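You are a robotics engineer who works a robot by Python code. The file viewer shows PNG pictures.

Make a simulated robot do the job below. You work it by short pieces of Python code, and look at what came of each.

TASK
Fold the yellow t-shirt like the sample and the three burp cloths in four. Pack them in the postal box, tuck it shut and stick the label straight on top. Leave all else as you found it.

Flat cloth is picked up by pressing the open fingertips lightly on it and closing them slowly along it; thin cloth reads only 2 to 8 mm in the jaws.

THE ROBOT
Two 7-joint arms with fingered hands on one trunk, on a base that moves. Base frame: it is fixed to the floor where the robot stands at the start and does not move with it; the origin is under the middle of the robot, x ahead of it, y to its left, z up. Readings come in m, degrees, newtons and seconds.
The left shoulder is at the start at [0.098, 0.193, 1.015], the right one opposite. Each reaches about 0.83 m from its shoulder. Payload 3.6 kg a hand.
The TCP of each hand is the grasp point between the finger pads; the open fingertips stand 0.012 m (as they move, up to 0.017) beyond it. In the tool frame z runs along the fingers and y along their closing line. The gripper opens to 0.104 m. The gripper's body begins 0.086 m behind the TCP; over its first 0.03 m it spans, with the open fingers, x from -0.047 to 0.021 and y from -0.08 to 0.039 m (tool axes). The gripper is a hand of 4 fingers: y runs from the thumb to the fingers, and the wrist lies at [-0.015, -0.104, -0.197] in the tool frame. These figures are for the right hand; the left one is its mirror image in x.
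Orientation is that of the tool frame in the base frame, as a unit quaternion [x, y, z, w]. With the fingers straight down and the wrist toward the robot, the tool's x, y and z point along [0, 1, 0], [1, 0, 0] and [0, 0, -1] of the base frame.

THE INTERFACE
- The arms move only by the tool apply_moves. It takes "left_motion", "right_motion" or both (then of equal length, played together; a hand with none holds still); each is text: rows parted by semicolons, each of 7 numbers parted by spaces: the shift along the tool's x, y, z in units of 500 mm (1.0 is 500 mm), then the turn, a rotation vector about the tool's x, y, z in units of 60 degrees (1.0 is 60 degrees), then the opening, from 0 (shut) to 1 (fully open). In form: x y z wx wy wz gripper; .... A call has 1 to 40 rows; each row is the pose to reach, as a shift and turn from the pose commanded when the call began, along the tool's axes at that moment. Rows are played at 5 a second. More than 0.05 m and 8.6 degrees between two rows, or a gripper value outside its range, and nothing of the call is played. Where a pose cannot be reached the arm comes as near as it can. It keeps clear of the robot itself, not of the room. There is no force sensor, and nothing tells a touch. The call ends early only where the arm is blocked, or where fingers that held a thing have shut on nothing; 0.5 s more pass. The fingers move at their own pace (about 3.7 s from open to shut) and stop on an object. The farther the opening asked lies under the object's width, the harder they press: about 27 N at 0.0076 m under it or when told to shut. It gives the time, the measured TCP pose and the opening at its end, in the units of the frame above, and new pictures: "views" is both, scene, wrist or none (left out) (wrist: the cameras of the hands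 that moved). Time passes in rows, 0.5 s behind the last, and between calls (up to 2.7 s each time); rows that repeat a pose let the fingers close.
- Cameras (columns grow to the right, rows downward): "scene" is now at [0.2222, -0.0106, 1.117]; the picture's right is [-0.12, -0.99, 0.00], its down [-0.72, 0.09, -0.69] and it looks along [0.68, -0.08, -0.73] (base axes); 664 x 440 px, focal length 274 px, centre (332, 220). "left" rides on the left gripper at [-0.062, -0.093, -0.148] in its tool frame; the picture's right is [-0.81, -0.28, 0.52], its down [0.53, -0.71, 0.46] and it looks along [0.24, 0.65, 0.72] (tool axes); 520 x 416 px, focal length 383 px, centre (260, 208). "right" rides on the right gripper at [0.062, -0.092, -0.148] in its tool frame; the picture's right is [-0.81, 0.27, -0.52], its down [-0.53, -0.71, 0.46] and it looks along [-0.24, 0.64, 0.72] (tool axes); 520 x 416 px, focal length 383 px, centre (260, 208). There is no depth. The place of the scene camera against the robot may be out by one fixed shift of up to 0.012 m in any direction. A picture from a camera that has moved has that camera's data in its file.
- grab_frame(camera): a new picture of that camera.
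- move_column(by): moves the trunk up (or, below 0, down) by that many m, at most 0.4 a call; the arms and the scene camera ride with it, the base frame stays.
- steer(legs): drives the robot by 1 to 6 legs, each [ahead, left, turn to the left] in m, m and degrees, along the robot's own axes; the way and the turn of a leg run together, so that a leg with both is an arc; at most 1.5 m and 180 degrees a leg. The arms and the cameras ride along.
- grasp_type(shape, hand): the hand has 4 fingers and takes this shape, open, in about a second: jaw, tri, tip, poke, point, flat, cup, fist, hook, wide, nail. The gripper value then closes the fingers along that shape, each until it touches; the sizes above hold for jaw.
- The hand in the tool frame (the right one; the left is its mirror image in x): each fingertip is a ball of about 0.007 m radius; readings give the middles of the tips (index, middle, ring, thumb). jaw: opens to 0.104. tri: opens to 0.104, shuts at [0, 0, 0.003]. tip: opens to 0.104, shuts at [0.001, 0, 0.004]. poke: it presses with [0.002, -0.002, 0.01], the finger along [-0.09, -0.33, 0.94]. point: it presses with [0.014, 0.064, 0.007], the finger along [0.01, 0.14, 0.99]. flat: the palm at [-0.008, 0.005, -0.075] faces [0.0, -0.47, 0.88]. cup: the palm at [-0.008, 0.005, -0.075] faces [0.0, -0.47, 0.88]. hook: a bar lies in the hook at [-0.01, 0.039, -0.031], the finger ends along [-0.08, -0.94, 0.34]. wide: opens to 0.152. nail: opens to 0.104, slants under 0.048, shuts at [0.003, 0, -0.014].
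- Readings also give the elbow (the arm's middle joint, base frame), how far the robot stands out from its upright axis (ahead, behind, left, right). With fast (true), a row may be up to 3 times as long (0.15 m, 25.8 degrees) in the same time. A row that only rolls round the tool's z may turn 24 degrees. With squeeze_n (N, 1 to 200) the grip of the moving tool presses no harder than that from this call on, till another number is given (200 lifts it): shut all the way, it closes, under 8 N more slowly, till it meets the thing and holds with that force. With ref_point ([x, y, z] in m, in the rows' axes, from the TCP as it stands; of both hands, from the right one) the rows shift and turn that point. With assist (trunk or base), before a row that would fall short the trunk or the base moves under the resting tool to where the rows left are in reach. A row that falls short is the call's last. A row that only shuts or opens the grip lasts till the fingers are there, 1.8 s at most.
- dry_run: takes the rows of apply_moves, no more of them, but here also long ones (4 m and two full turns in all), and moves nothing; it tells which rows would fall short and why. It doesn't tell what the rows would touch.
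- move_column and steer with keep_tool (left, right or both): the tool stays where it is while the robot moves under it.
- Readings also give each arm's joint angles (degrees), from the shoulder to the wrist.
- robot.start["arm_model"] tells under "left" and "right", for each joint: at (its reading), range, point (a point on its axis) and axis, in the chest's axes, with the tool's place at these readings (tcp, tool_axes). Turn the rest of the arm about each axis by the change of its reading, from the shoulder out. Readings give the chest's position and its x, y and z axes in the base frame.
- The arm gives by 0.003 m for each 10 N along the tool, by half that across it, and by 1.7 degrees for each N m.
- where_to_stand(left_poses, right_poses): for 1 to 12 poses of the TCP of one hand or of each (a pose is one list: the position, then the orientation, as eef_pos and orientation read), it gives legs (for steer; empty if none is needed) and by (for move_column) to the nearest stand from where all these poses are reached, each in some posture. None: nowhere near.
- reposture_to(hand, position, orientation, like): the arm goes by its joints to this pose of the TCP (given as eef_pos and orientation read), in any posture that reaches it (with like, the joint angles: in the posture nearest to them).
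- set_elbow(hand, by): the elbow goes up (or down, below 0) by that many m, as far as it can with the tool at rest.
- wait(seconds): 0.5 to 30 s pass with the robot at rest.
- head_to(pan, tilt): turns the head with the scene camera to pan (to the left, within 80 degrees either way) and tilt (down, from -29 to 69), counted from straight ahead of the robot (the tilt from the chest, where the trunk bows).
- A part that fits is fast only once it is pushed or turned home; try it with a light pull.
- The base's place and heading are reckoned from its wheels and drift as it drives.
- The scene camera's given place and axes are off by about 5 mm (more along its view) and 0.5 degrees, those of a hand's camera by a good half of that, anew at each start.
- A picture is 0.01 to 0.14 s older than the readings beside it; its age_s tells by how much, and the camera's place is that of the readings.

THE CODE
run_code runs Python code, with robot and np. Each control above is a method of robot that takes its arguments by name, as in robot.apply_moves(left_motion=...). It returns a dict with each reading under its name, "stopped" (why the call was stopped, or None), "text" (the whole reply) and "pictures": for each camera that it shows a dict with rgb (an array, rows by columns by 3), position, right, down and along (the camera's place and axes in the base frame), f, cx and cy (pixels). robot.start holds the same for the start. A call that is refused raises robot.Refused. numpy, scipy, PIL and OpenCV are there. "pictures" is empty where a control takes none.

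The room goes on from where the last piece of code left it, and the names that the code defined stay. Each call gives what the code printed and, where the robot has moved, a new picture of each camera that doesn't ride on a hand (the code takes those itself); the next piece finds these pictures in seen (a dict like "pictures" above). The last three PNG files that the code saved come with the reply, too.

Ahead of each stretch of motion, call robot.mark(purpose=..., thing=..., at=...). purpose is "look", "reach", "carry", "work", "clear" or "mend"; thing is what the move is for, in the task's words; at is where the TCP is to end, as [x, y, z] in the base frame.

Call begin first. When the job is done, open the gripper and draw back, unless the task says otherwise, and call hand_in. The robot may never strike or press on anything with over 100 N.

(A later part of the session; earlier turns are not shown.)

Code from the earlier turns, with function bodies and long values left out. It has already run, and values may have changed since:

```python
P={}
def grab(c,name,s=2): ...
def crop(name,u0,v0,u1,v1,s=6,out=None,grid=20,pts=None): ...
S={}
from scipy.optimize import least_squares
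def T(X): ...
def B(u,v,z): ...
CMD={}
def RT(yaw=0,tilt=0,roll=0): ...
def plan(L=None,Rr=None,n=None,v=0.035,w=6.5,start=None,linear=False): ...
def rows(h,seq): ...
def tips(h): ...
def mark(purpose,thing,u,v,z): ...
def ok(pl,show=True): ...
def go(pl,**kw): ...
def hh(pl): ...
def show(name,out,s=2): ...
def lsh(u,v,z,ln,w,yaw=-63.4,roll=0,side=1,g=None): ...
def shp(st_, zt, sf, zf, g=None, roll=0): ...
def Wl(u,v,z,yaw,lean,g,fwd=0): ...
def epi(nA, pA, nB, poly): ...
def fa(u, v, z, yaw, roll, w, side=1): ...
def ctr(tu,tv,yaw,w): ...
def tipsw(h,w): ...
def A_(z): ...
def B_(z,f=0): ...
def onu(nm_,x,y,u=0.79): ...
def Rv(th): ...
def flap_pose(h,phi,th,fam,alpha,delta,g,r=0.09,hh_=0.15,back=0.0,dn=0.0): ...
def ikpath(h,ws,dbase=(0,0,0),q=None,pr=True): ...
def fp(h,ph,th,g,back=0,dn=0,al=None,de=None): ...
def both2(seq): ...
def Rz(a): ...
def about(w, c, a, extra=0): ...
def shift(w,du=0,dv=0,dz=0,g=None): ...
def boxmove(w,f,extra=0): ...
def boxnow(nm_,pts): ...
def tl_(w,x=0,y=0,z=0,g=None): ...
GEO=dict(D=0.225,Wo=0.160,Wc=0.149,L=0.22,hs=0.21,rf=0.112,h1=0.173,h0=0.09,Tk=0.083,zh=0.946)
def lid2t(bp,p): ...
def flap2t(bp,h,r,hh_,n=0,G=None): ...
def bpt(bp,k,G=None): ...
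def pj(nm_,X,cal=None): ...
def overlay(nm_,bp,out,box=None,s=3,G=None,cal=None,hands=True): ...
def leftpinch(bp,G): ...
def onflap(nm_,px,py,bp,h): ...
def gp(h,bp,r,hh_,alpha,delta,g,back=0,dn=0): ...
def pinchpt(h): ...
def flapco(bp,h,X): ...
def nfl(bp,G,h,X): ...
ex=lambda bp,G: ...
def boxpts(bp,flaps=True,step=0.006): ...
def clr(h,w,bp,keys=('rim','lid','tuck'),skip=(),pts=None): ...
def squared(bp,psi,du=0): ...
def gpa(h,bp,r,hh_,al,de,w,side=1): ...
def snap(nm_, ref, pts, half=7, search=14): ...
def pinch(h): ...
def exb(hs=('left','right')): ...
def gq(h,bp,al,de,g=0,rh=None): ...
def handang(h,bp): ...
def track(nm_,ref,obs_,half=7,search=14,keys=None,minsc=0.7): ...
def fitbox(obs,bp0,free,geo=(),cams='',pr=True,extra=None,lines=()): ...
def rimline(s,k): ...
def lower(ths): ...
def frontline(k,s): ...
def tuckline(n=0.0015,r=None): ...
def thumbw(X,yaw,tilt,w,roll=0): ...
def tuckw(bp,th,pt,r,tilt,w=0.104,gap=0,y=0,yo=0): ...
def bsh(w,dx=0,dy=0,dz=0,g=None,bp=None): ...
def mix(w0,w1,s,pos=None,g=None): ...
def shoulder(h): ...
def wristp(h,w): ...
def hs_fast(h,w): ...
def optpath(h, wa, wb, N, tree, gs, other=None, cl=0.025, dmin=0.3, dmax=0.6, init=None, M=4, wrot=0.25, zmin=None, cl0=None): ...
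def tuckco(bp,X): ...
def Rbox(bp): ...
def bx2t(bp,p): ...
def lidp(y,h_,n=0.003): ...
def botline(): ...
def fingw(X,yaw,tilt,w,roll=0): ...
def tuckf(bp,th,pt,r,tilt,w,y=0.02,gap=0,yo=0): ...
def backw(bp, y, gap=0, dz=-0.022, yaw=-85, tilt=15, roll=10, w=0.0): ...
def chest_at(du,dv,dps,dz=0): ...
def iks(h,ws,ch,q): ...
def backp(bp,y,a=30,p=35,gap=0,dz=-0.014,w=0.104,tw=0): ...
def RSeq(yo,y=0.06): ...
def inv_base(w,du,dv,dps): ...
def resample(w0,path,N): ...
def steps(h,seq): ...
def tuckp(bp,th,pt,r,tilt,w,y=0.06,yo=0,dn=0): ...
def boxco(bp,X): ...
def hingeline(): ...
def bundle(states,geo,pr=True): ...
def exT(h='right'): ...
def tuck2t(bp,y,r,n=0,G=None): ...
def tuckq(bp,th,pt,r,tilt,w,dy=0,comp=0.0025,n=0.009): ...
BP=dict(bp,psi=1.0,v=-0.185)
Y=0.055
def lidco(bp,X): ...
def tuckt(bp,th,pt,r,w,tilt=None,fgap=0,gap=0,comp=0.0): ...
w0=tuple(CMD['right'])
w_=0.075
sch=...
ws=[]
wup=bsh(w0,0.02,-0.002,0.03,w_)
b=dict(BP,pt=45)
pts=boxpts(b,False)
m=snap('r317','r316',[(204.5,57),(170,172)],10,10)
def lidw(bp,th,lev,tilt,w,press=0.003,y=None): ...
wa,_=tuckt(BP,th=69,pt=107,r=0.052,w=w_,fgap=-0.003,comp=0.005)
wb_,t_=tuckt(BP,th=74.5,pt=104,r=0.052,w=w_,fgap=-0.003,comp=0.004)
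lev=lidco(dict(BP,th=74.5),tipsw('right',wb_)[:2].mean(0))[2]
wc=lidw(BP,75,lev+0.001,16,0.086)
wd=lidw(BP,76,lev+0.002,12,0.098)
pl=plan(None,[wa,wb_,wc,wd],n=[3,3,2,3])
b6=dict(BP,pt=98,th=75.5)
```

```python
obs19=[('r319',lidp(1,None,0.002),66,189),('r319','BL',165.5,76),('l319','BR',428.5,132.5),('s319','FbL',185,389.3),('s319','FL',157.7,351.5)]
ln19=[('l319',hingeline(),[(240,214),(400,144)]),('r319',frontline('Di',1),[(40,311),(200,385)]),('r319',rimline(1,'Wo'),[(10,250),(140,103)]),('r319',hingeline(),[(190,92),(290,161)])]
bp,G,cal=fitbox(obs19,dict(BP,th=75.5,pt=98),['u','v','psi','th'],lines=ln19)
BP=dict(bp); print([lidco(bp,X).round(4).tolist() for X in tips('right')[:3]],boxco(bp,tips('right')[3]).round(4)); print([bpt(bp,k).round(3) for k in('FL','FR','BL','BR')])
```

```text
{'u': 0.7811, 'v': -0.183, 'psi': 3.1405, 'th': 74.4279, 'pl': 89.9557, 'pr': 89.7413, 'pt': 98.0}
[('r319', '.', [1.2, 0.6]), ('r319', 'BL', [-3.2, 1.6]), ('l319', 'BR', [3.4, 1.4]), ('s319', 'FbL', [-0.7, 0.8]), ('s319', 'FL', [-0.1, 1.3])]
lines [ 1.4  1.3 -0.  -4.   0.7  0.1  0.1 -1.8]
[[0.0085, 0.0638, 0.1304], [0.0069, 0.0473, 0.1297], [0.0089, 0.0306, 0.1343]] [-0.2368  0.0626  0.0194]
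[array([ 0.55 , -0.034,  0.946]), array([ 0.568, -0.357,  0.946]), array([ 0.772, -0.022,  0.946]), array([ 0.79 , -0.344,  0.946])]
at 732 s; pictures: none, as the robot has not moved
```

```python
Y=0.0585
ws=[lidw(BP,79,0.131,11,0.102,0.004),lidw(BP,85,0.132,10,0.104,0.004),lidw(BP,91.5,0.132,9,0.104,0.004)]
print(T(lidw(BP,BP['th'],0.130,12,0.098,0.002)[0]).round(4),T(CMD['right'][0]).round(4))
for w in ws: print(boxco(BP,tipsw('right',w)[[1,3]]).round(4).tolist())
pl=plan(None,ws,n=[2,2,4])
mark('work','lid of the postal box',*T(ws[-1][0]))
go(pl)
b6=dict(BP,pt=90,th=90)
grab('scene','s320',0); grab('right','r320',0); grab('left','l320',0)
overlay('s320',b6,'a.png',(0,140,420,440),3); show('r320','b.png'); show('l320','c.png')
print([lidco(b6,X).round(4).tolist() for X in tips('right')[:3]]); print(S['right_fingertips'])
```

```text
[ 0.5994 -0.1344  0.9801] [ 0.5968 -0.1334  0.9787]
[[-0.1275, 0.0475, 0.0301], [-0.2427, 0.0585, 0.0097]]
[[-0.1309, 0.0475, 0.0167], [-0.2485, 0.0585, -0.002]]
[[-0.132, 0.0475, 0.0017], [-0.2499, 0.0585, -0.0149]]
["right joints allow a turn about the tool's z of: [80.0, -150.0]"]
rows 8 clock 734.2
left at [ 0.7437 -0.038   0.9428] off mm [-0.   0.3 -0.1] deg 0.16 w 0.0981 jaw q [89.7, 59.4, -84.1, 52.8, -24.3, 61.1, 168.6]
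right at [ 0.5879 -0.1344  0.9436] off mm [0.6 0.7 1.1] deg 0.38 w 0.1018 jaw q [98.3, 4.4, -92.0, 104.7, 28.5, -80.1, 79.1]
[[0.0041, 0.0654, 0.1322], [0.0047, 0.0484, 0.1306], [0.0077, 0.032, 0.1318]]
[[0.0062, 0.0584, 0.0031], [-0.0108, 0.06, 0.0027], [-0.0272, 0.0593, -0.0005], [0.0, -0.0588, 0.0026]]
at 734 s; pictures: scene, a.png, b.png, c.png
```

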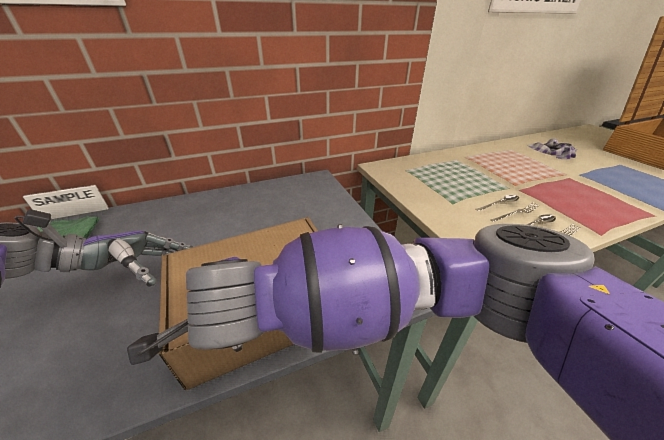

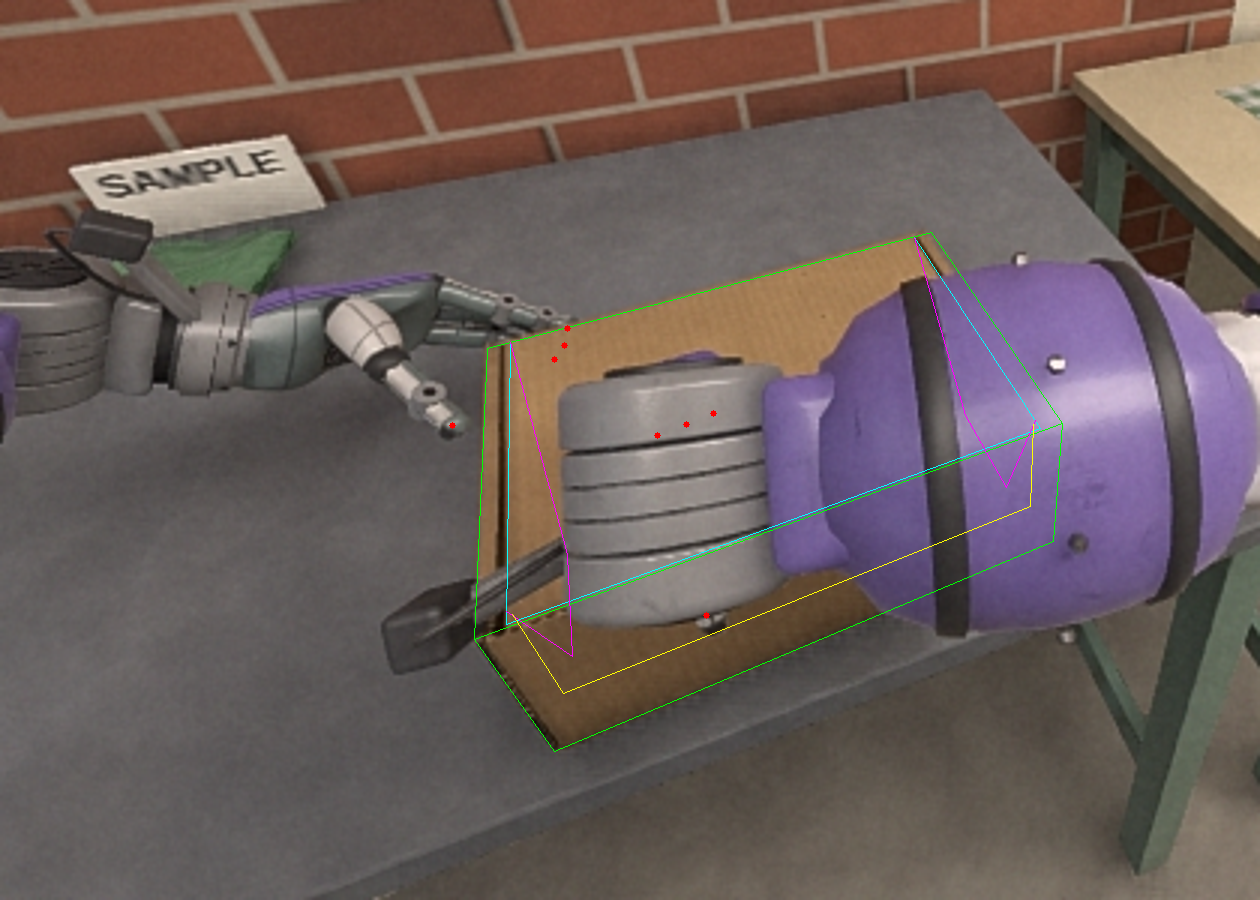

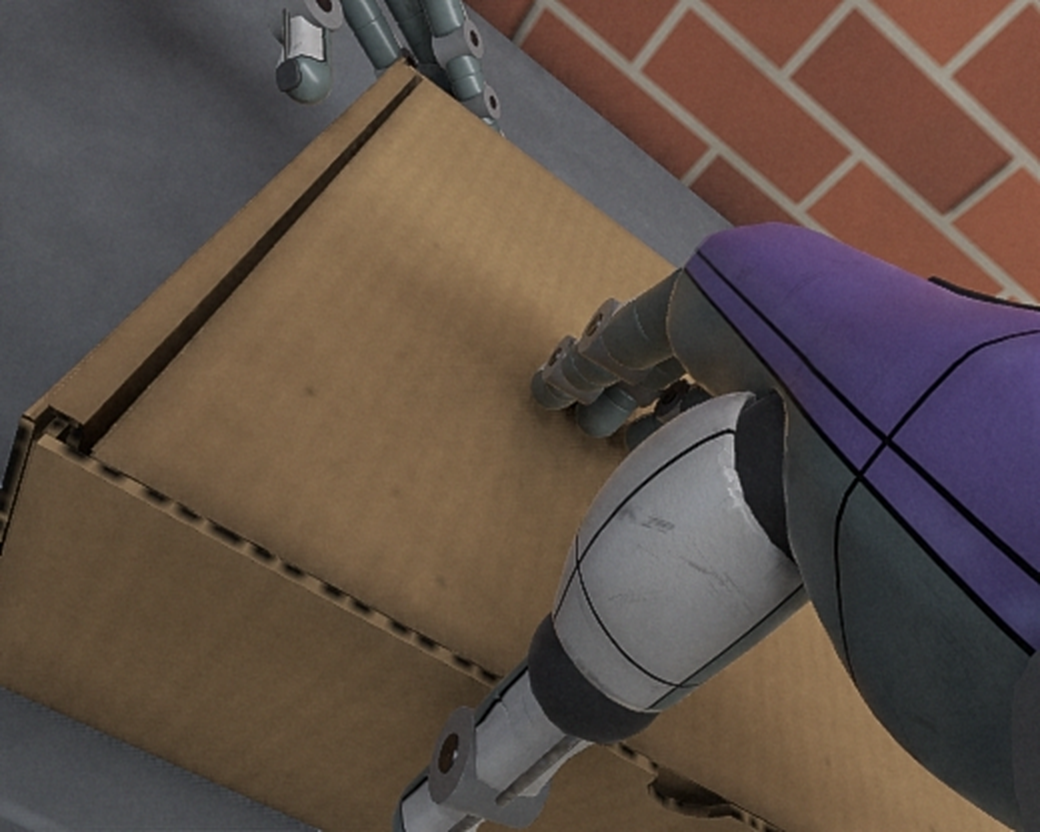

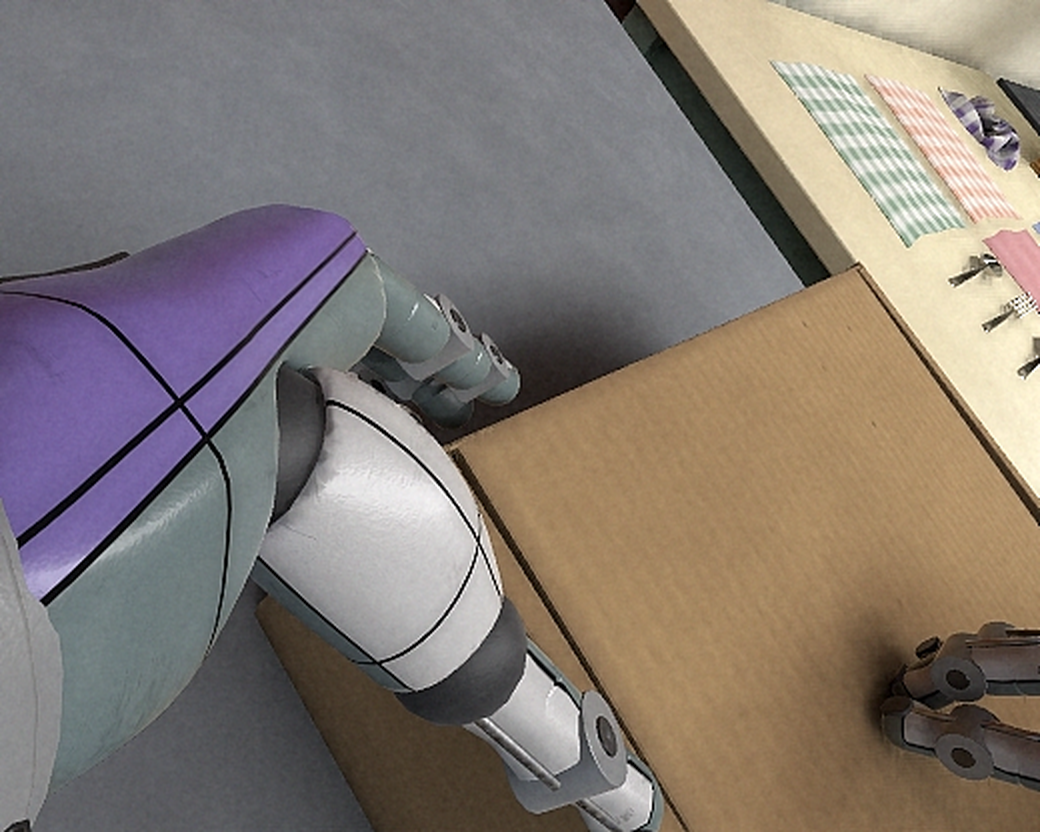

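```python
crop('s315',340,240,425,325,11,'a.png',grid=10); crop('s309',425,275,525,365,10,'b.png',grid=10); crop('r316',370,330,460,416,10,'c.png',grid=10)
print([k for k in P if k.startswith('r')][-40:])
```

```text
['r258_2', 'r258_3', 'r258_4', 'r259', 'r260', 'r261', 'r262', 'r263', 'r264', 'r266_0', 'r266_1', 'r266_2', 'r266_3', 'r268', 'r269', 'r270', 'r271', 'r272', 'r273', 'r300', 'r301', 'r302', 'r303', 'r304', 'r305', 'r306', 'r307', 'r308', 'r309', 'r310', 'r311', 'r312', 'r313', 'r314', 'r315', 'r316', 'r317', 'r318', 'r319', 'r320']
at 734 s; pictures: a.png, b.png, c.png
```

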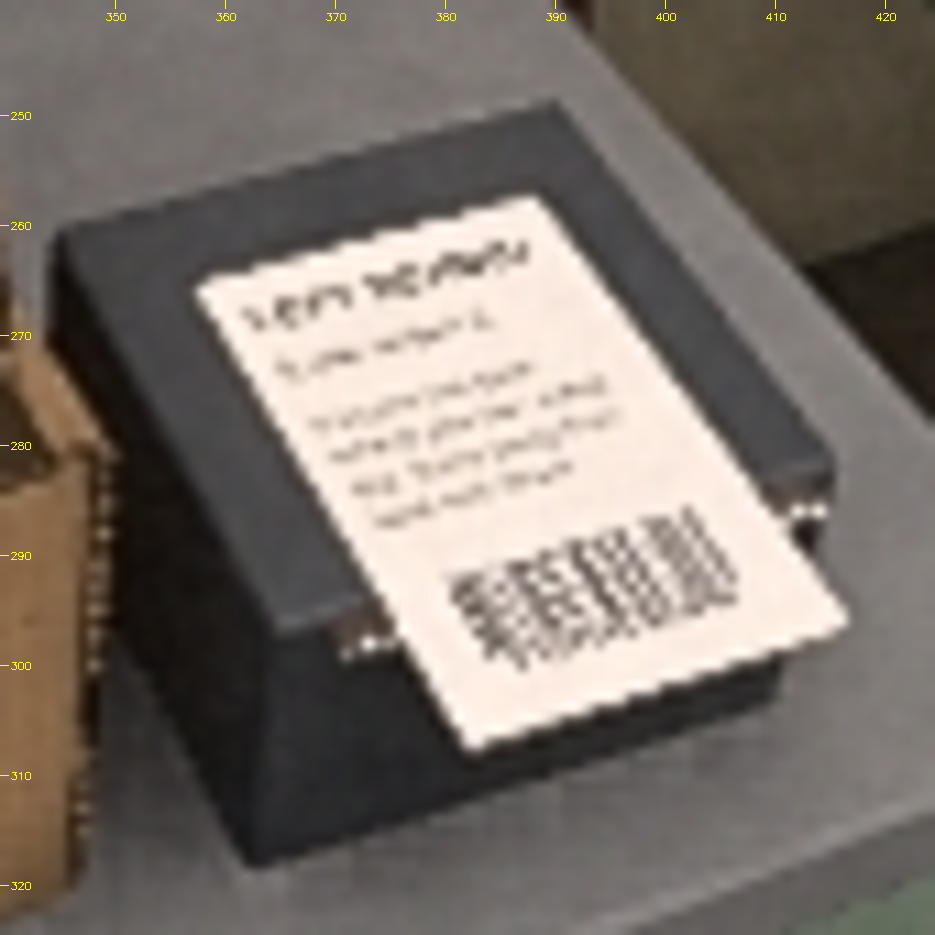

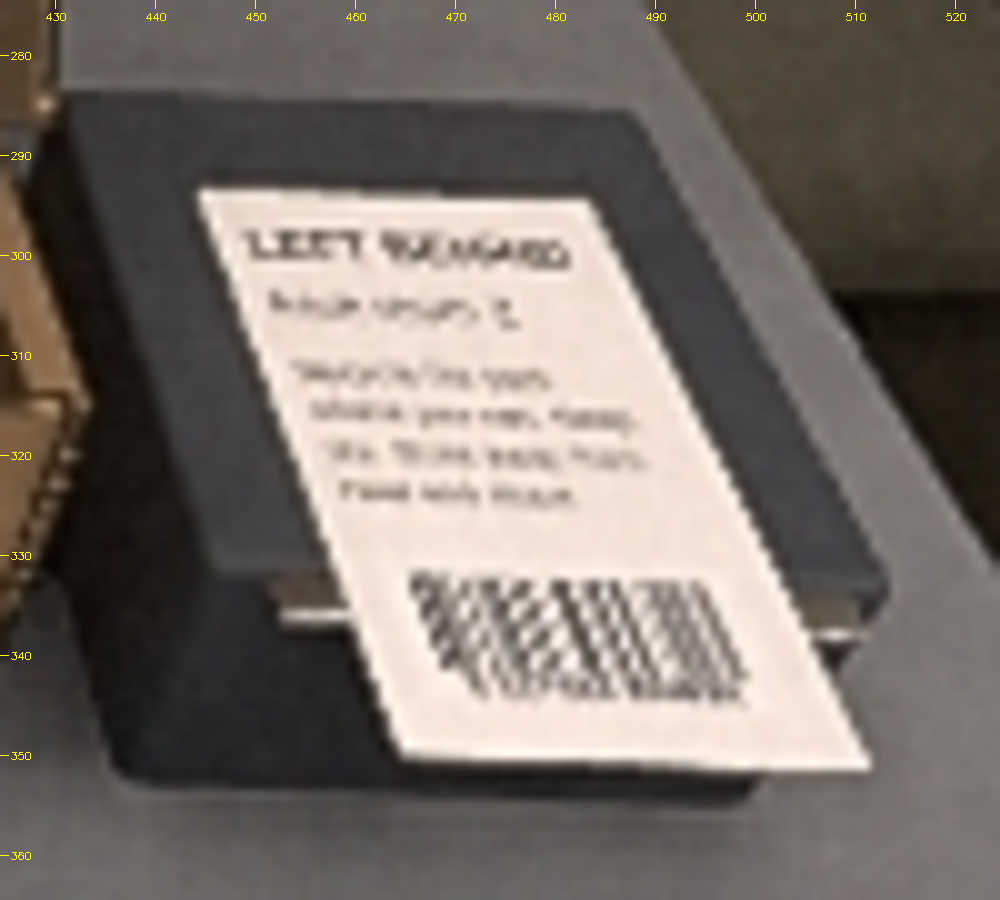

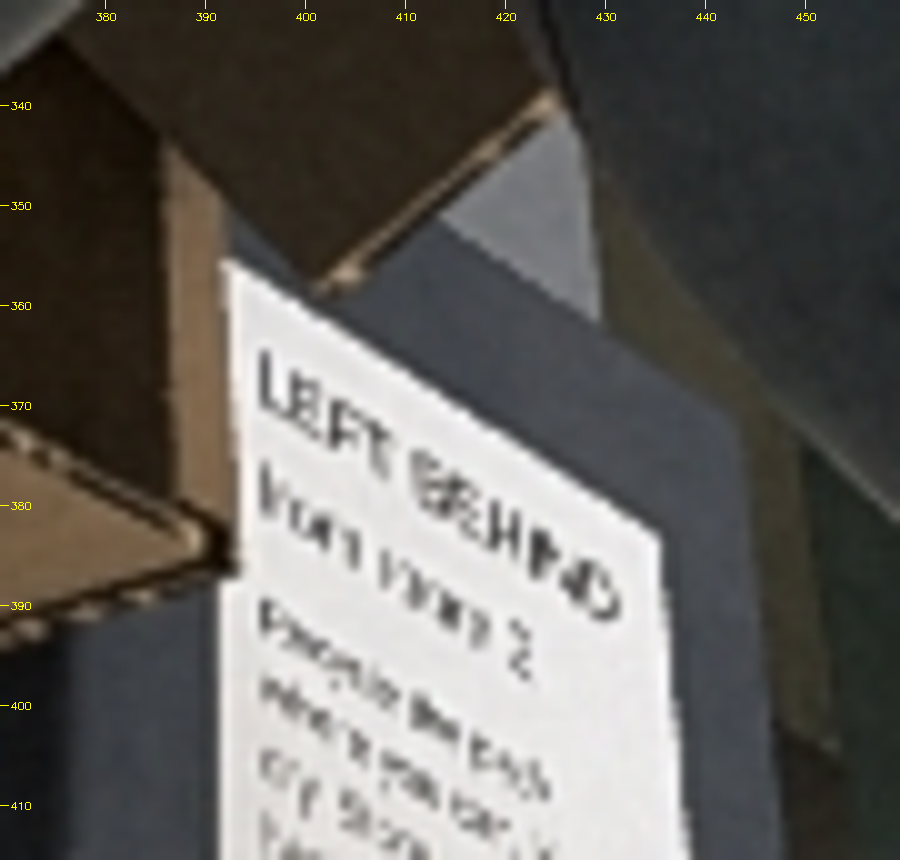

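```python
def tri2(*o,z=None,x0=(0.58,-0.43,0.9)):
    if z is None:
        s=least_squares(lambda X: np.concatenate([pj(n,X)-[x,y] for n,x,y in o]),x0,x_scale=0.01); return s.x.round(4),np.abs(s.fun).max().round(1)
    s=least_squares(lambda X: np.concatenate([pj(n,[X[0],X[1],z])-[x,y] for n,x,y in o]),x0[:2],x_scale=0.01); return np.r_[s.x,z].round(4),np.abs(s.fun).max().round(1)
LC={'far left':[('s315',357,265.3),('s309',444.2,293.2),('r316',391.7,355)],'far right':[('s315',388.3,257),('s309',483.3,294.5),('r316',435.5,383)],'near right':[('s315',417.2,296.6),('s309',511.8,351.6)],'near left':[('s315',382.2,308.2),('s309',464.7,350.3)],
'bar left':[('s315',370.5,299),('s309',452.3,336.5)],'bar right':[('s315',415,286),('s309',511,338.5)],'body near left':[('s315',364.5,297),('s309',445.5,332)],'body far left':[('s315',344.3,260.7),('s309',431,283.6)]}
for k,o in LC.items(): print(k,tri2(*o),tri2(o[0],z=0.906)[0],tri2(o[1],z=0.906)[0])
```

```text
far left (array([ 0.6461, -0.4059,  0.8908]), np.float64(0.6)) [ 0.6348 -0.399   0.906 ] [ 0.6349 -0.3987  0.906 ]
far right (array([ 0.6448, -0.4857,  0.8886]), np.float64(0.8)) [ 0.6319 -0.4756  0.906 ] [ 0.632  -0.4738  0.906 ]
near right (array([ 0.5336, -0.4884,  0.8777]), np.float64(0.0)) [ 0.517 -0.47   0.906] [ 0.5184 -0.4692  0.906 ]
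near left (array([ 0.5308, -0.4036,  0.8864]), np.float64(0.1)) [ 0.519 -0.394  0.906] [ 0.5204 -0.3941  0.906 ]
bar left (array([ 0.5443, -0.3827,  0.9067]), np.float64(0.3)) [ 0.5453 -0.3838  0.906 ] [ 0.5442 -0.3824  0.906 ]
bar right (array([ 0.557 , -0.499 ,  0.8793]), np.float64(0.3)) [ 0.5403 -0.4817  0.906 ] [ 0.5409 -0.4798  0.906 ]
body near left (array([ 0.5529, -0.3743,  0.9062]), np.float64(0.4)) [ 0.5537 -0.3753  0.906 ] [ 0.5525 -0.3737  0.906 ]
body far left (array([ 0.6639, -0.3823,  0.8998]), np.float64(0.2)) [ 0.6578 -0.3791  0.906 ] [ 0.659  -0.3799  0.906 ]
at 734 s; pictures: none, as the robot has not moved
```

```python
BP=dict(BP,th=90.5,pt=90)
def labw(X,yaw,tilt,w,roll=0):
    r=RT(yaw,tilt,roll); return (B(*X)-r.apply([0,0,0.0035]),r,w/0.104)
wplace=labw(bx2t(BP,[-0.16,0,0.028]),BP['psi'],60,0)
wgrasp=labw([0.533,-0.432,0.906],-1.5,75,0); wpre=labw([0.485,-0.432,0.916],-1.5,75,0.045)
print(wristp('right',wpre),wristp('right',wplace)); ikpath('right',[wpre,wgrasp,wplace])
def lpress(x,y,z,yaw,tilt,roll,w=0.004):
    r=RT(yaw,tilt,roll); w_=(np.zeros(3),r,w/0.104); t=np.array([T(r.apply([-a,b,c])) for a,b,c in [(0.006,w/2+0.007,0.004),(-0.011,w/2+0.007,0.004),(-0.0275,w/2+0.008,0),(0,-w/2-0.008,0.003)]])
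    k=t[:,2].argmin(); X=bx2t(BP,[x,y,z+0.003+0.007]); return (B(*(X-t[k])),r,w/0.104),np.round(t[:,2]-t[k,2],4)
wl0=tuple(CMD['left'])
for yaw,tilt,roll in ((0,0,-10),(-30,0,0),(-45,0,0),(-60,0,0),(-90,0,0),(-45,10,0),(-70,15,0),(-30,-10,-10)):
    w,dz=lpress(-0.072,0,0,yaw,tilt,roll)
    up=bsh(wl0,0.005,0.02,0.06); path=plan([up,shift(w,0,0.04,0.06),w])['left']
    q=ikpath('left',path,pr=False)
    r=robot.dry_run(left_motion=rows('left',[up,shift(w,0,0.04,0.06),w]),right_motion=rows('right',[wpre]*3))
    print((yaw,tilt,roll),dz,hh({'left':[w],'right':[wplace]}).round(3),np.round(q[-1]).astype(int),q[:,7].max().round(1),len(path),[l for l in r['text'].split('\n') if 'fingertips at' not in l][0][:150])
```

```text
[ 0.2641 -0.4412  0.8674] [ 0.3969 -0.2191  0.9842]
[[  95   43 -145  107  -76 -101  142    0]
 [  94   38 -141   99  -71  -98  146    0]
 [  97   13 -118  109  -38  -84  114    0]]
(0, 0, -10) [0.003  0.     0.0011 0.0029] [0.022] [ 144   30 -143  105   58  -45  117    0] 180.4 14 left hand would fall short: row 2, 3 (row 2: joint 3, 7 at its end (1 is at the shoulder); short by 0.11 m and 43.0 degrees; another posture of the ar
(-30, 0, 0) [0.    0.    0.004 0.001] [0.037] [ 137   37 -145   80  -39   20  170  104] 104.9 16 left hand would fall short: row 2, 3 (row 2: joint 3, 7 at its end (1 is at the shoulder); short by 0.073 m and 38.0 degrees; another posture of the a
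(-45, 0, 0) [0.    0.    0.004 0.001] [0.047] [ 140   38 -145   86  -48   20  170   53] 53.0 16 left hand would fall short: row 2, 3 (row 2: joint 3, 7 at its end (1 is at the shoulder); short by 0.043 m and 23.0 degrees; another posture of the a
(-60, 0, 0) [0.    0.    0.004 0.001] [0.057] [ 142   39 -145   92  -57   19  170    3] 3.1 17 every row is in reach
(-90, 0, 0) [0.    0.    0.004 0.001] [0.067] [ 117   45 -105   75  -56   51  128    0] 0.0 20 every row is in reach
(-45, 10, 0) [0.0023 0.0023 0.0064 0.    ] [0.033] [ 139   40 -145   89  -50    7  170   53] 53.4 16 left hand would fall short: row 2, 3 (row 2: joint 3, 7 at its end (1 is at the shoulder); short by 0.045 m and 23.0 degrees; another posture of the a
(-70, 15, 0) [0.004  0.004  0.0081 0.    ] [0.057] [ 117   54 -110   92  -67   22  153    0] 0.0 18 every row is in reach
(-30, -10, -10) [0.0029 0.     0.0009 0.0062] [0.036] [ 136   33 -145   75  -28   30  170   78] 82.2 14 left hand would fall short: row 2, 3 (row 2: joint 3, 7 at its end (1 is at the shoulder); short by 0.077 m and 28.0 degrees; another posture of the a
at 734 s; pictures: scene
```

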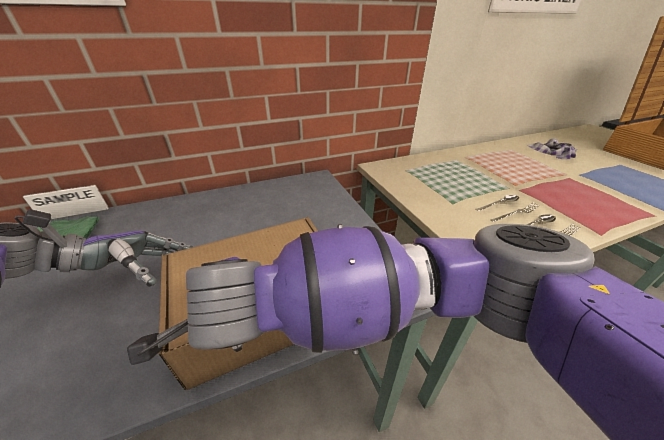

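```python
wr0=tuple(CMD['right'])
wview=labw([0.497,-0.425,0.98],-1.5,47,0.05)
Rw=[shift(wr0,-0.002,-0.006,0.03),mix(wr0,wview,0.45,(0.555,-0.26,1.015),0.075),wview]
whov,_=lpress(-0.062,0.05,0.07,-88,0,0)
Lw=[bsh(wl0,0.006,0.012,0.03),mix(wl0,whov,0.5,(0.745,-0.06,1.035),0.06),(whov[0],whov[1],0.02/0.104)]
pl=plan(Lw,Rw,n=[3,7,8])
pts=boxpts(BP,False)
print([clr('left',w,BP,('rim','lid'),pts=pts) for w in pl['left'][:9]]); print([clr('right',w,BP,('rim','lid'),pts=pts) for w in pl['right'][::3]])
print(steps('left',pl['left']),steps('right',pl['right']),hh(pl).min(),ok(pl)); ikpath('left',pl['left'][::3]); ikpath('right',pl['right'][::3])
```

```text
[{'rim': (0.012, 10), 'lid': (0.015, 0)}, {'rim': (0.014, 10), 'lid': (0.018, 0)}, {'rim': (0.015, 10), 'lid': (0.018, 10)}, {'rim': (0.017, 20), 'lid': (0.019, 10)}, {'rim': (0.021, 20), 'lid': (0.024, 20)}, {'rim': (0.032, 20), 'lid': (0.034, 20)}, {'rim': (0.044, 20), 'lid': (0.045, 20)}, {'rim': (0.055, 20), 'lid': (0.056, 20)}, {'rim': (0.063, 20), 'lid': (0.064, 20)}]
[{'rim': (0.02, 31), 'lid': (0.008, 10)}, {'rim': (0.028, 30), 'lid': (0.035, 30)}, {'rim': (0.045, 30), 'lid': (0.051, 30)}, {'rim': (0.059, 30), 'lid': (0.065, 30)}, {'rim': (0.066, 30), 'lid': (0.073, 30)}, {'rim': (0.073, 0), 'lid': (0.082, 0)}]
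(np.float64(0.013), np.float64(6.6)) (np.float64(0.026), np.float64(2.6)) 0.1126903548301291 True
[[ 91  60 -84  53 -25  62 170   0]
 [ 96  61 -84  52 -29  66 168   0]
 [103  58 -85  53 -37  71 160   0]
 [109  56 -85  57 -45  73 150   0]
 [111  55 -85  63 -52  71 142   0]
 [113  54 -86  71 -59  68 136   0]]
[[ 99   5 -91 105  30 -81  78   0]
 [101   7 -89 110  30 -83  79   0]
 [102  17 -90 122  23 -84  81   0]
 [101  31 -91 132  14 -80  82   0]
 [ 96  45 -94 138  -1 -72  85   0]
 [ 89  61 -97 140 -22 -60  93   0]]
at 734 s; pictures: scene
```

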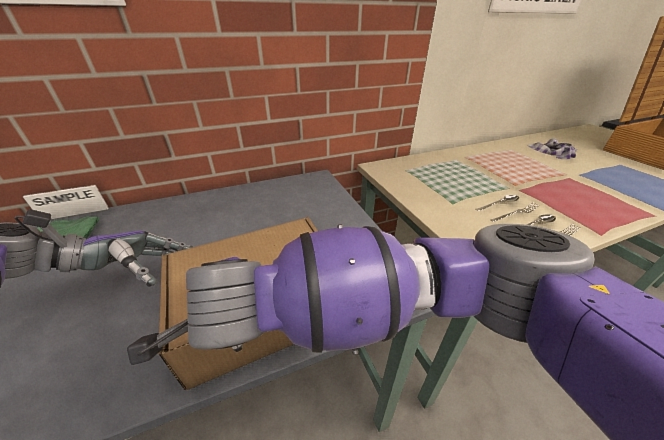

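```python
wview=labw([0.497,-0.427,0.962],-1.5,54,0.05)
Rw=[shift(wr0,-0.002,-0.006,0.03),mix(wr0,wview,0.45,(0.555,-0.26,1.008),0.075),wview]
pl=plan(Lw,Rw,n=[3,7,8])
mark('reach','label',*T(wview[0]))
go(pl)
grab('scene','s321',2); grab('right','r321',2); grab('left','l321',2)
```

```text
["left joints allow a turn about the tool's z of: [60.0, -20.0]", "right joints allow a turn about the tool's z of: [150.0, -90.0]"]
rows 18 clock 738.3
left at [ 0.7222 -0.1273  1.0299] off mm [-0.   0.  -0.1] deg 0.17 w 0.0216 jaw q [115.2, 52.9, -88.5, 77.4, -63.8, 65.2, 133.1]
right at [ 0.4934 -0.4261  0.9637] off mm [-0.8  0.8 -0.4] deg 0.17 w 0.046 jaw q [79.0, 67.0, -101.7, 130.7, -58.3, -56.7, 117.3]
at 738 s; pictures: scene, s321.png, r321.png, l321.png
```

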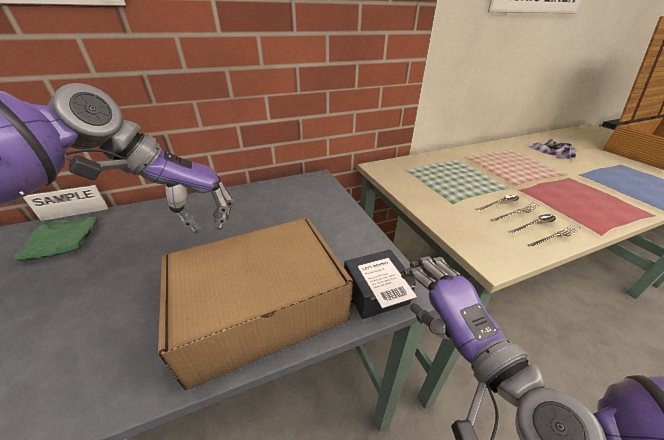

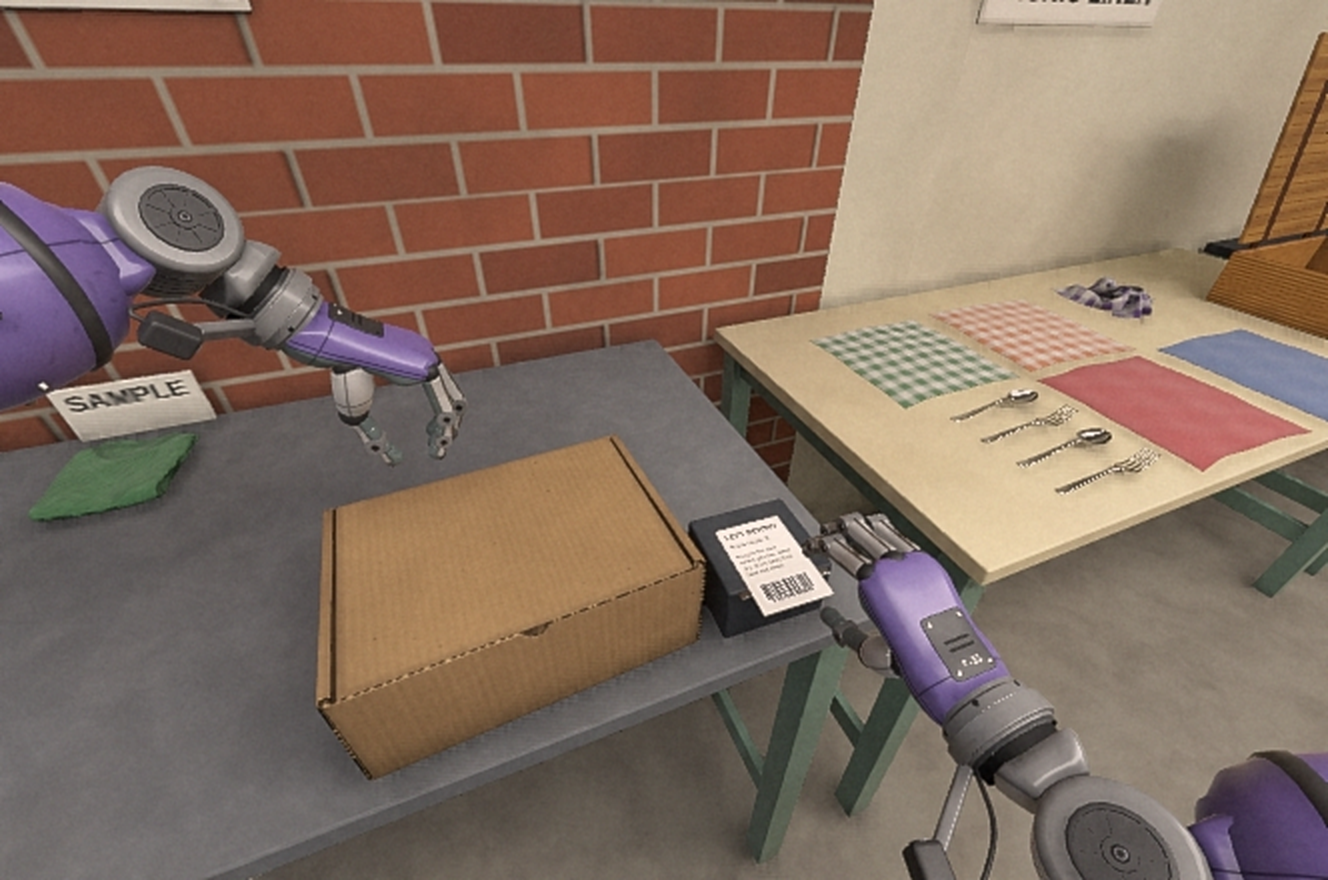

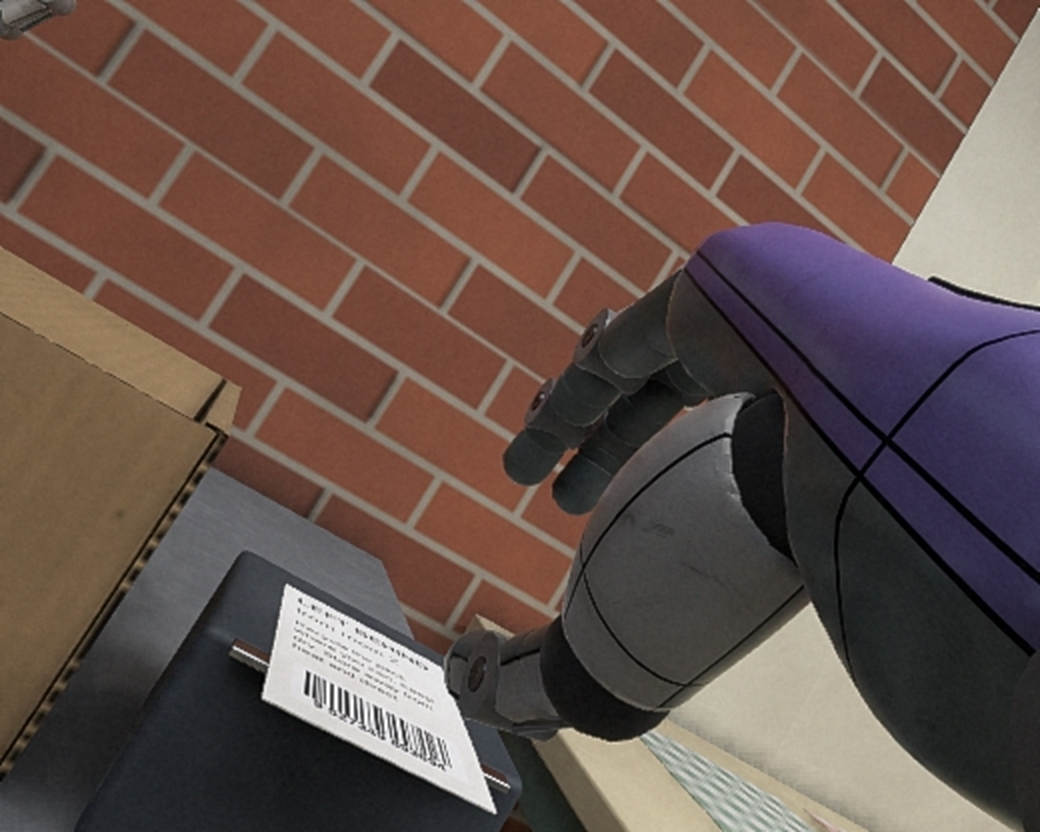

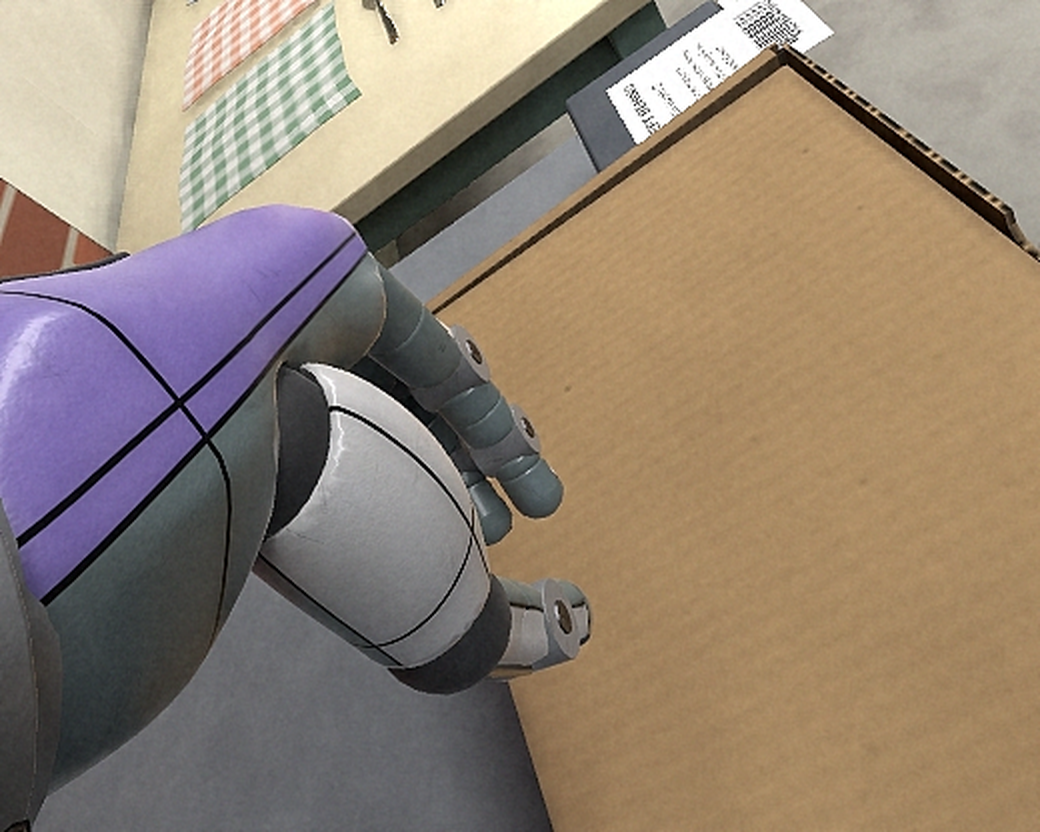

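```python
crop('r321',105,275,265,416,7,'a.png',grid=10); crop('l321',290,0,440,90,7,'b.png',grid=10); crop('s321',150,205,365,400,5,'c.png',grid=10)
```

```text
at 738 s; pictures: a.png, b.png, c.png
```

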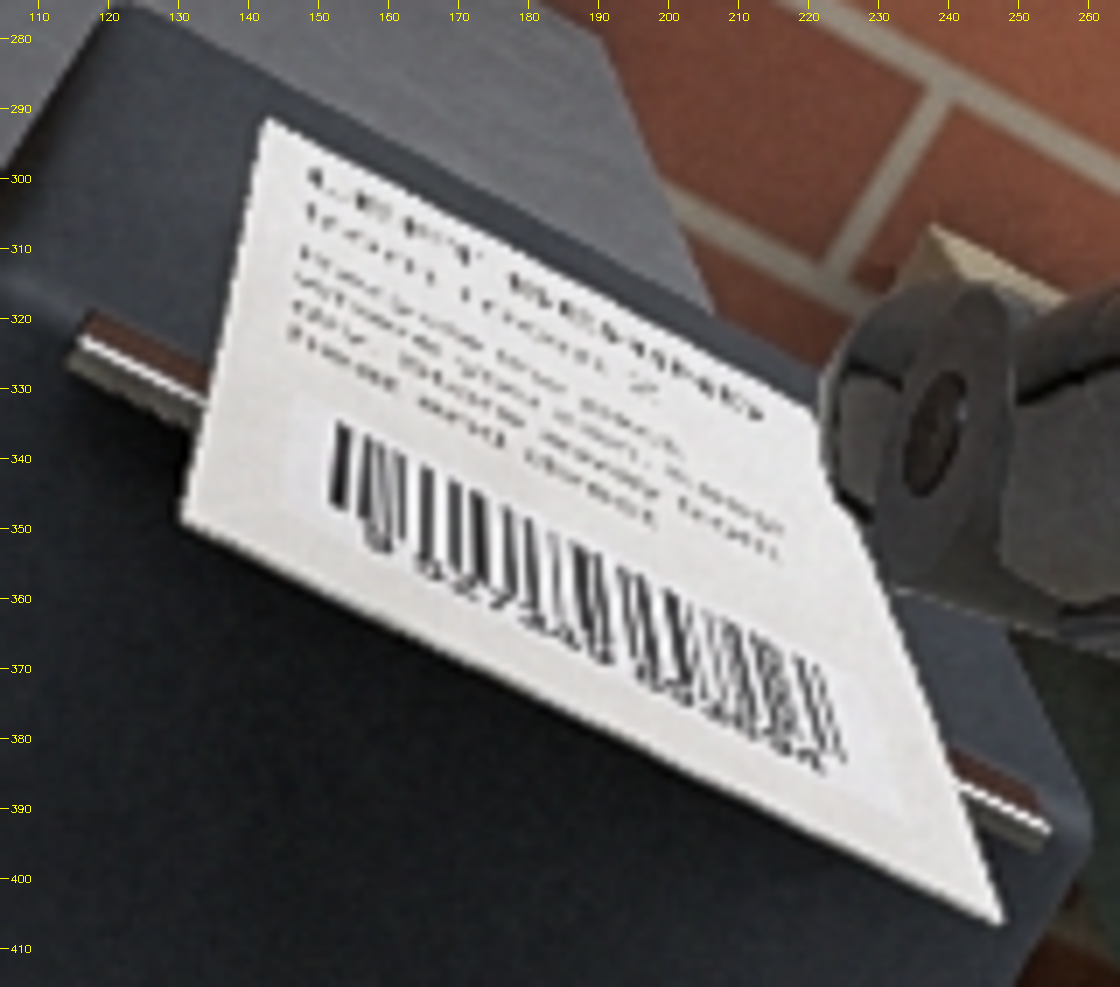

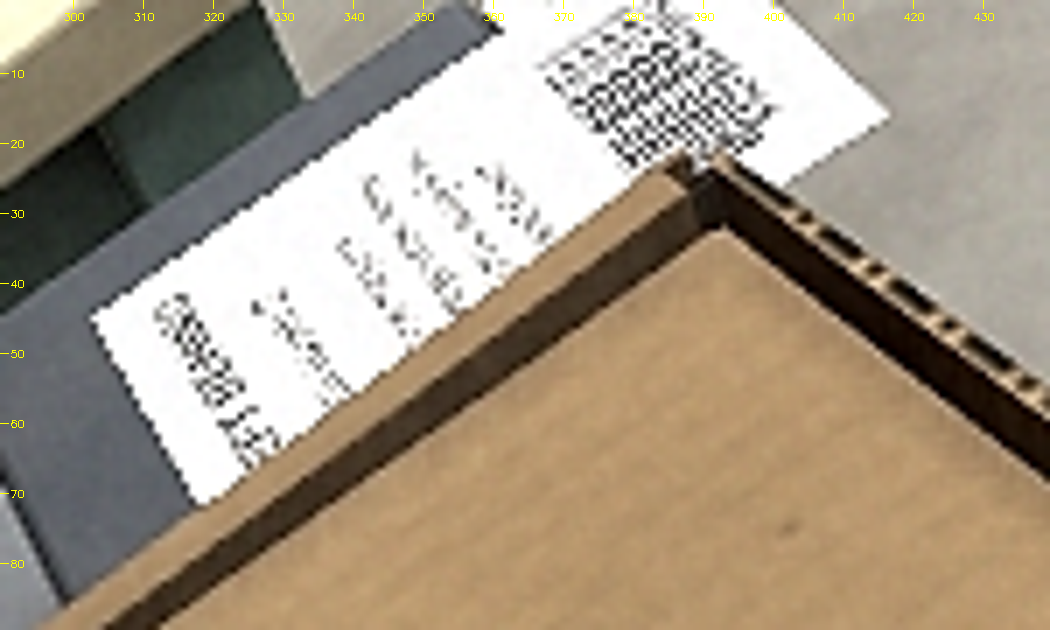

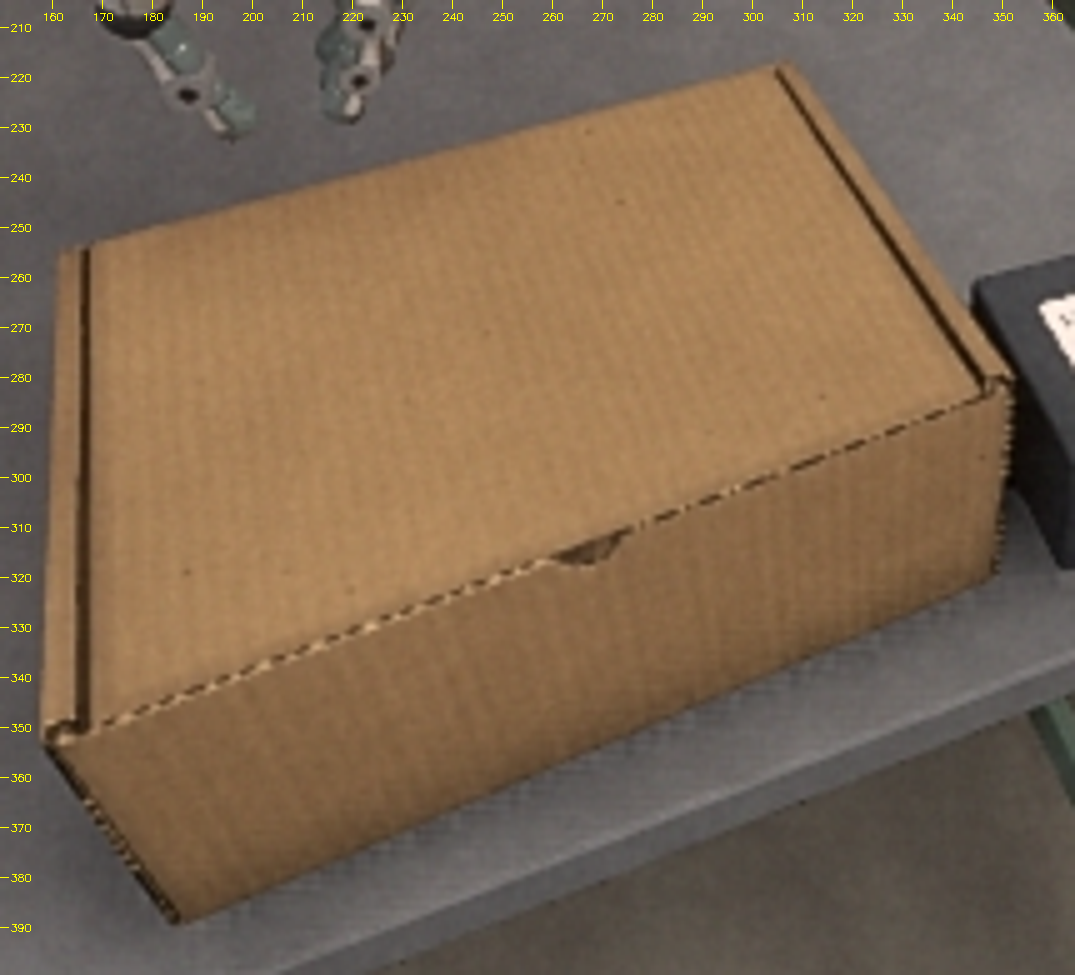

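```python
LC={'far left':[('s315',357,265.3),('r321',142.3,291)],'far right':[('s315',388.3,257),('l321',302.2,45),('r316',435.5,383)],'near right':[('s315',417.2,296.6),('r321',248,406.5)],'near left':[('s315',382.2,308.2),('r321',130,348.7),('l321',416.8,15.8)],
'bar left':[('s315',370.5,299),('r321',115.7,323)],'bar right':[('s315',415,286),('r321',255,393)]}
LP={}
for k,o in LC.items(): LP[k]=tri2(*o)[0]; print(k,tri2(*o))
obs21=[('s321','FL',157.3,352),('s321','FbL',184.3,389.7),('s321','FR',353,280.5),('s321','FbR',349.5,319.5),('s321','BL',161.3,254.8),('s321','BR',308.3,216.3),('l321',lidp(-1,None,0.003),392.5,32)]
ln21=[('l321',rimline(-1,'Wo'),[(300,85.5),(383,23.5)]),('l321',rimline(-1,'Wi'),[(306,89),(387,27)]),('l321',frontline('Di',-1),[(405,32),(438,57.5)]),('r321',rimline(-1,'Wo'),[(114,214),(120,195)]),('r321',frontline('D',-1),[(10,160),(100,210)])]
bp,G,cal=fitbox(obs21,BP,['u','v','psi','th'],lines=ln21)
BP=dict(bp)
```

```text
far left (array([ 0.6404, -0.4012,  0.899 ]), np.float64(0.4))
far right (array([ 0.6356, -0.4737,  0.8996]), np.float64(2.0))
near right (array([ 0.5219, -0.4718,  0.898 ]), np.float64(1.5))
near left (array([ 0.5241, -0.3964,  0.8981]), np.float64(0.8))
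bar left (array([ 0.5502, -0.3861,  0.8979]), np.float64(0.5))
bar right (array([ 0.5455, -0.4843,  0.8981]), np.float64(1.1))
{'u': 0.7788, 'v': -0.1814, 'psi': 2.9739, 'th': 91.929, 'pl': 89.9557, 'pr': 89.7413, 'pt': 90.0}
[('s321', 'FL', [-1.7, 2.6]), ('s321', 'FbL', [-1.5, 2.1]), ('s321', 'FR', [0.1, 1.6]), ('s321', 'FbR', [0.8, 1.9]), ('s321', 'BL', [-0.2, 1.7]), ('s321', 'BR', [1.3, 1.5]), ('l321', '.', [2.3, -0.7])]
lines [-0.   0.1 -0.7  1.   4.   4.  -2.3 -2.2 -4.4 -4.2]
at 738 s; pictures: none, as the robot has not moved
```

```python
LY=-1.7
wg=labw([0.536,-0.4315,0.8982],LY,76,0.02); wp=labw([0.503,-0.4305,0.905],LY,72,0.036)
pl=plan(None,[wp,wg],n=[5,4]); print([tipsw('right',w)[3].round(3).tolist() for w in pl['right']]); ikpath('right',[wp,wg])
mark('reach','label',*T(wg[0]))
go(pl,squeeze_n=15)
grab('scene','s322',0); grab('right','r322',0); grab('left','l322',0)
show('r322','a.png'); crop('s322',335,235,455,345,8,'b.png',grid=10); crop('l322',290,0,480,90,6,'c.png',grid=10); print(tips('right').round(4)); print(S['right_elbow'])
```

```text
[[0.48, -0.427, 0.92], [0.483, -0.428, 0.905], [0.486, -0.429, 0.893], [0.49, -0.43, 0.885], [0.494, -0.43, 0.88], [0.499, -0.431, 0.88], [0.508, -0.431, 0.879], [0.519, -0.431, 0.88], [0.531, -0.431, 0.881]]
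[[  70   54 -107  106  -87  -76  139    0]
 [  70   47 -105   96  -89  -77  143    0]]
["right joints allow a turn about the tool's z of: [220.0, -240.0]"]
rows 9 clock 740.6
left at [ 0.7225 -0.127   1.0301] off mm [0.3 0.3 0.1] deg 0.16 w 0.0193 jaw q [115.0, 52.8, -88.5, 77.2, -63.7, 65.2, 133.1]
right at [ 0.5331 -0.4306  0.8987] off mm [ 0.5  0.8 -0.3] deg 0.35 w 0.0234 jaw q [67.4, 47.4, -102.0, 95.6, -90.0, -75.9, 142.8]
[[ 0.5403 -0.4247  0.9135]
 [ 0.5403 -0.4428  0.9152]
 [ 0.5362 -0.4577  0.9162]
 [ 0.5309 -0.4297  0.8824]]
[0.225, -0.554, 1.038]
at 741 s; pictures: scene, a.png, b.png, c.png
```

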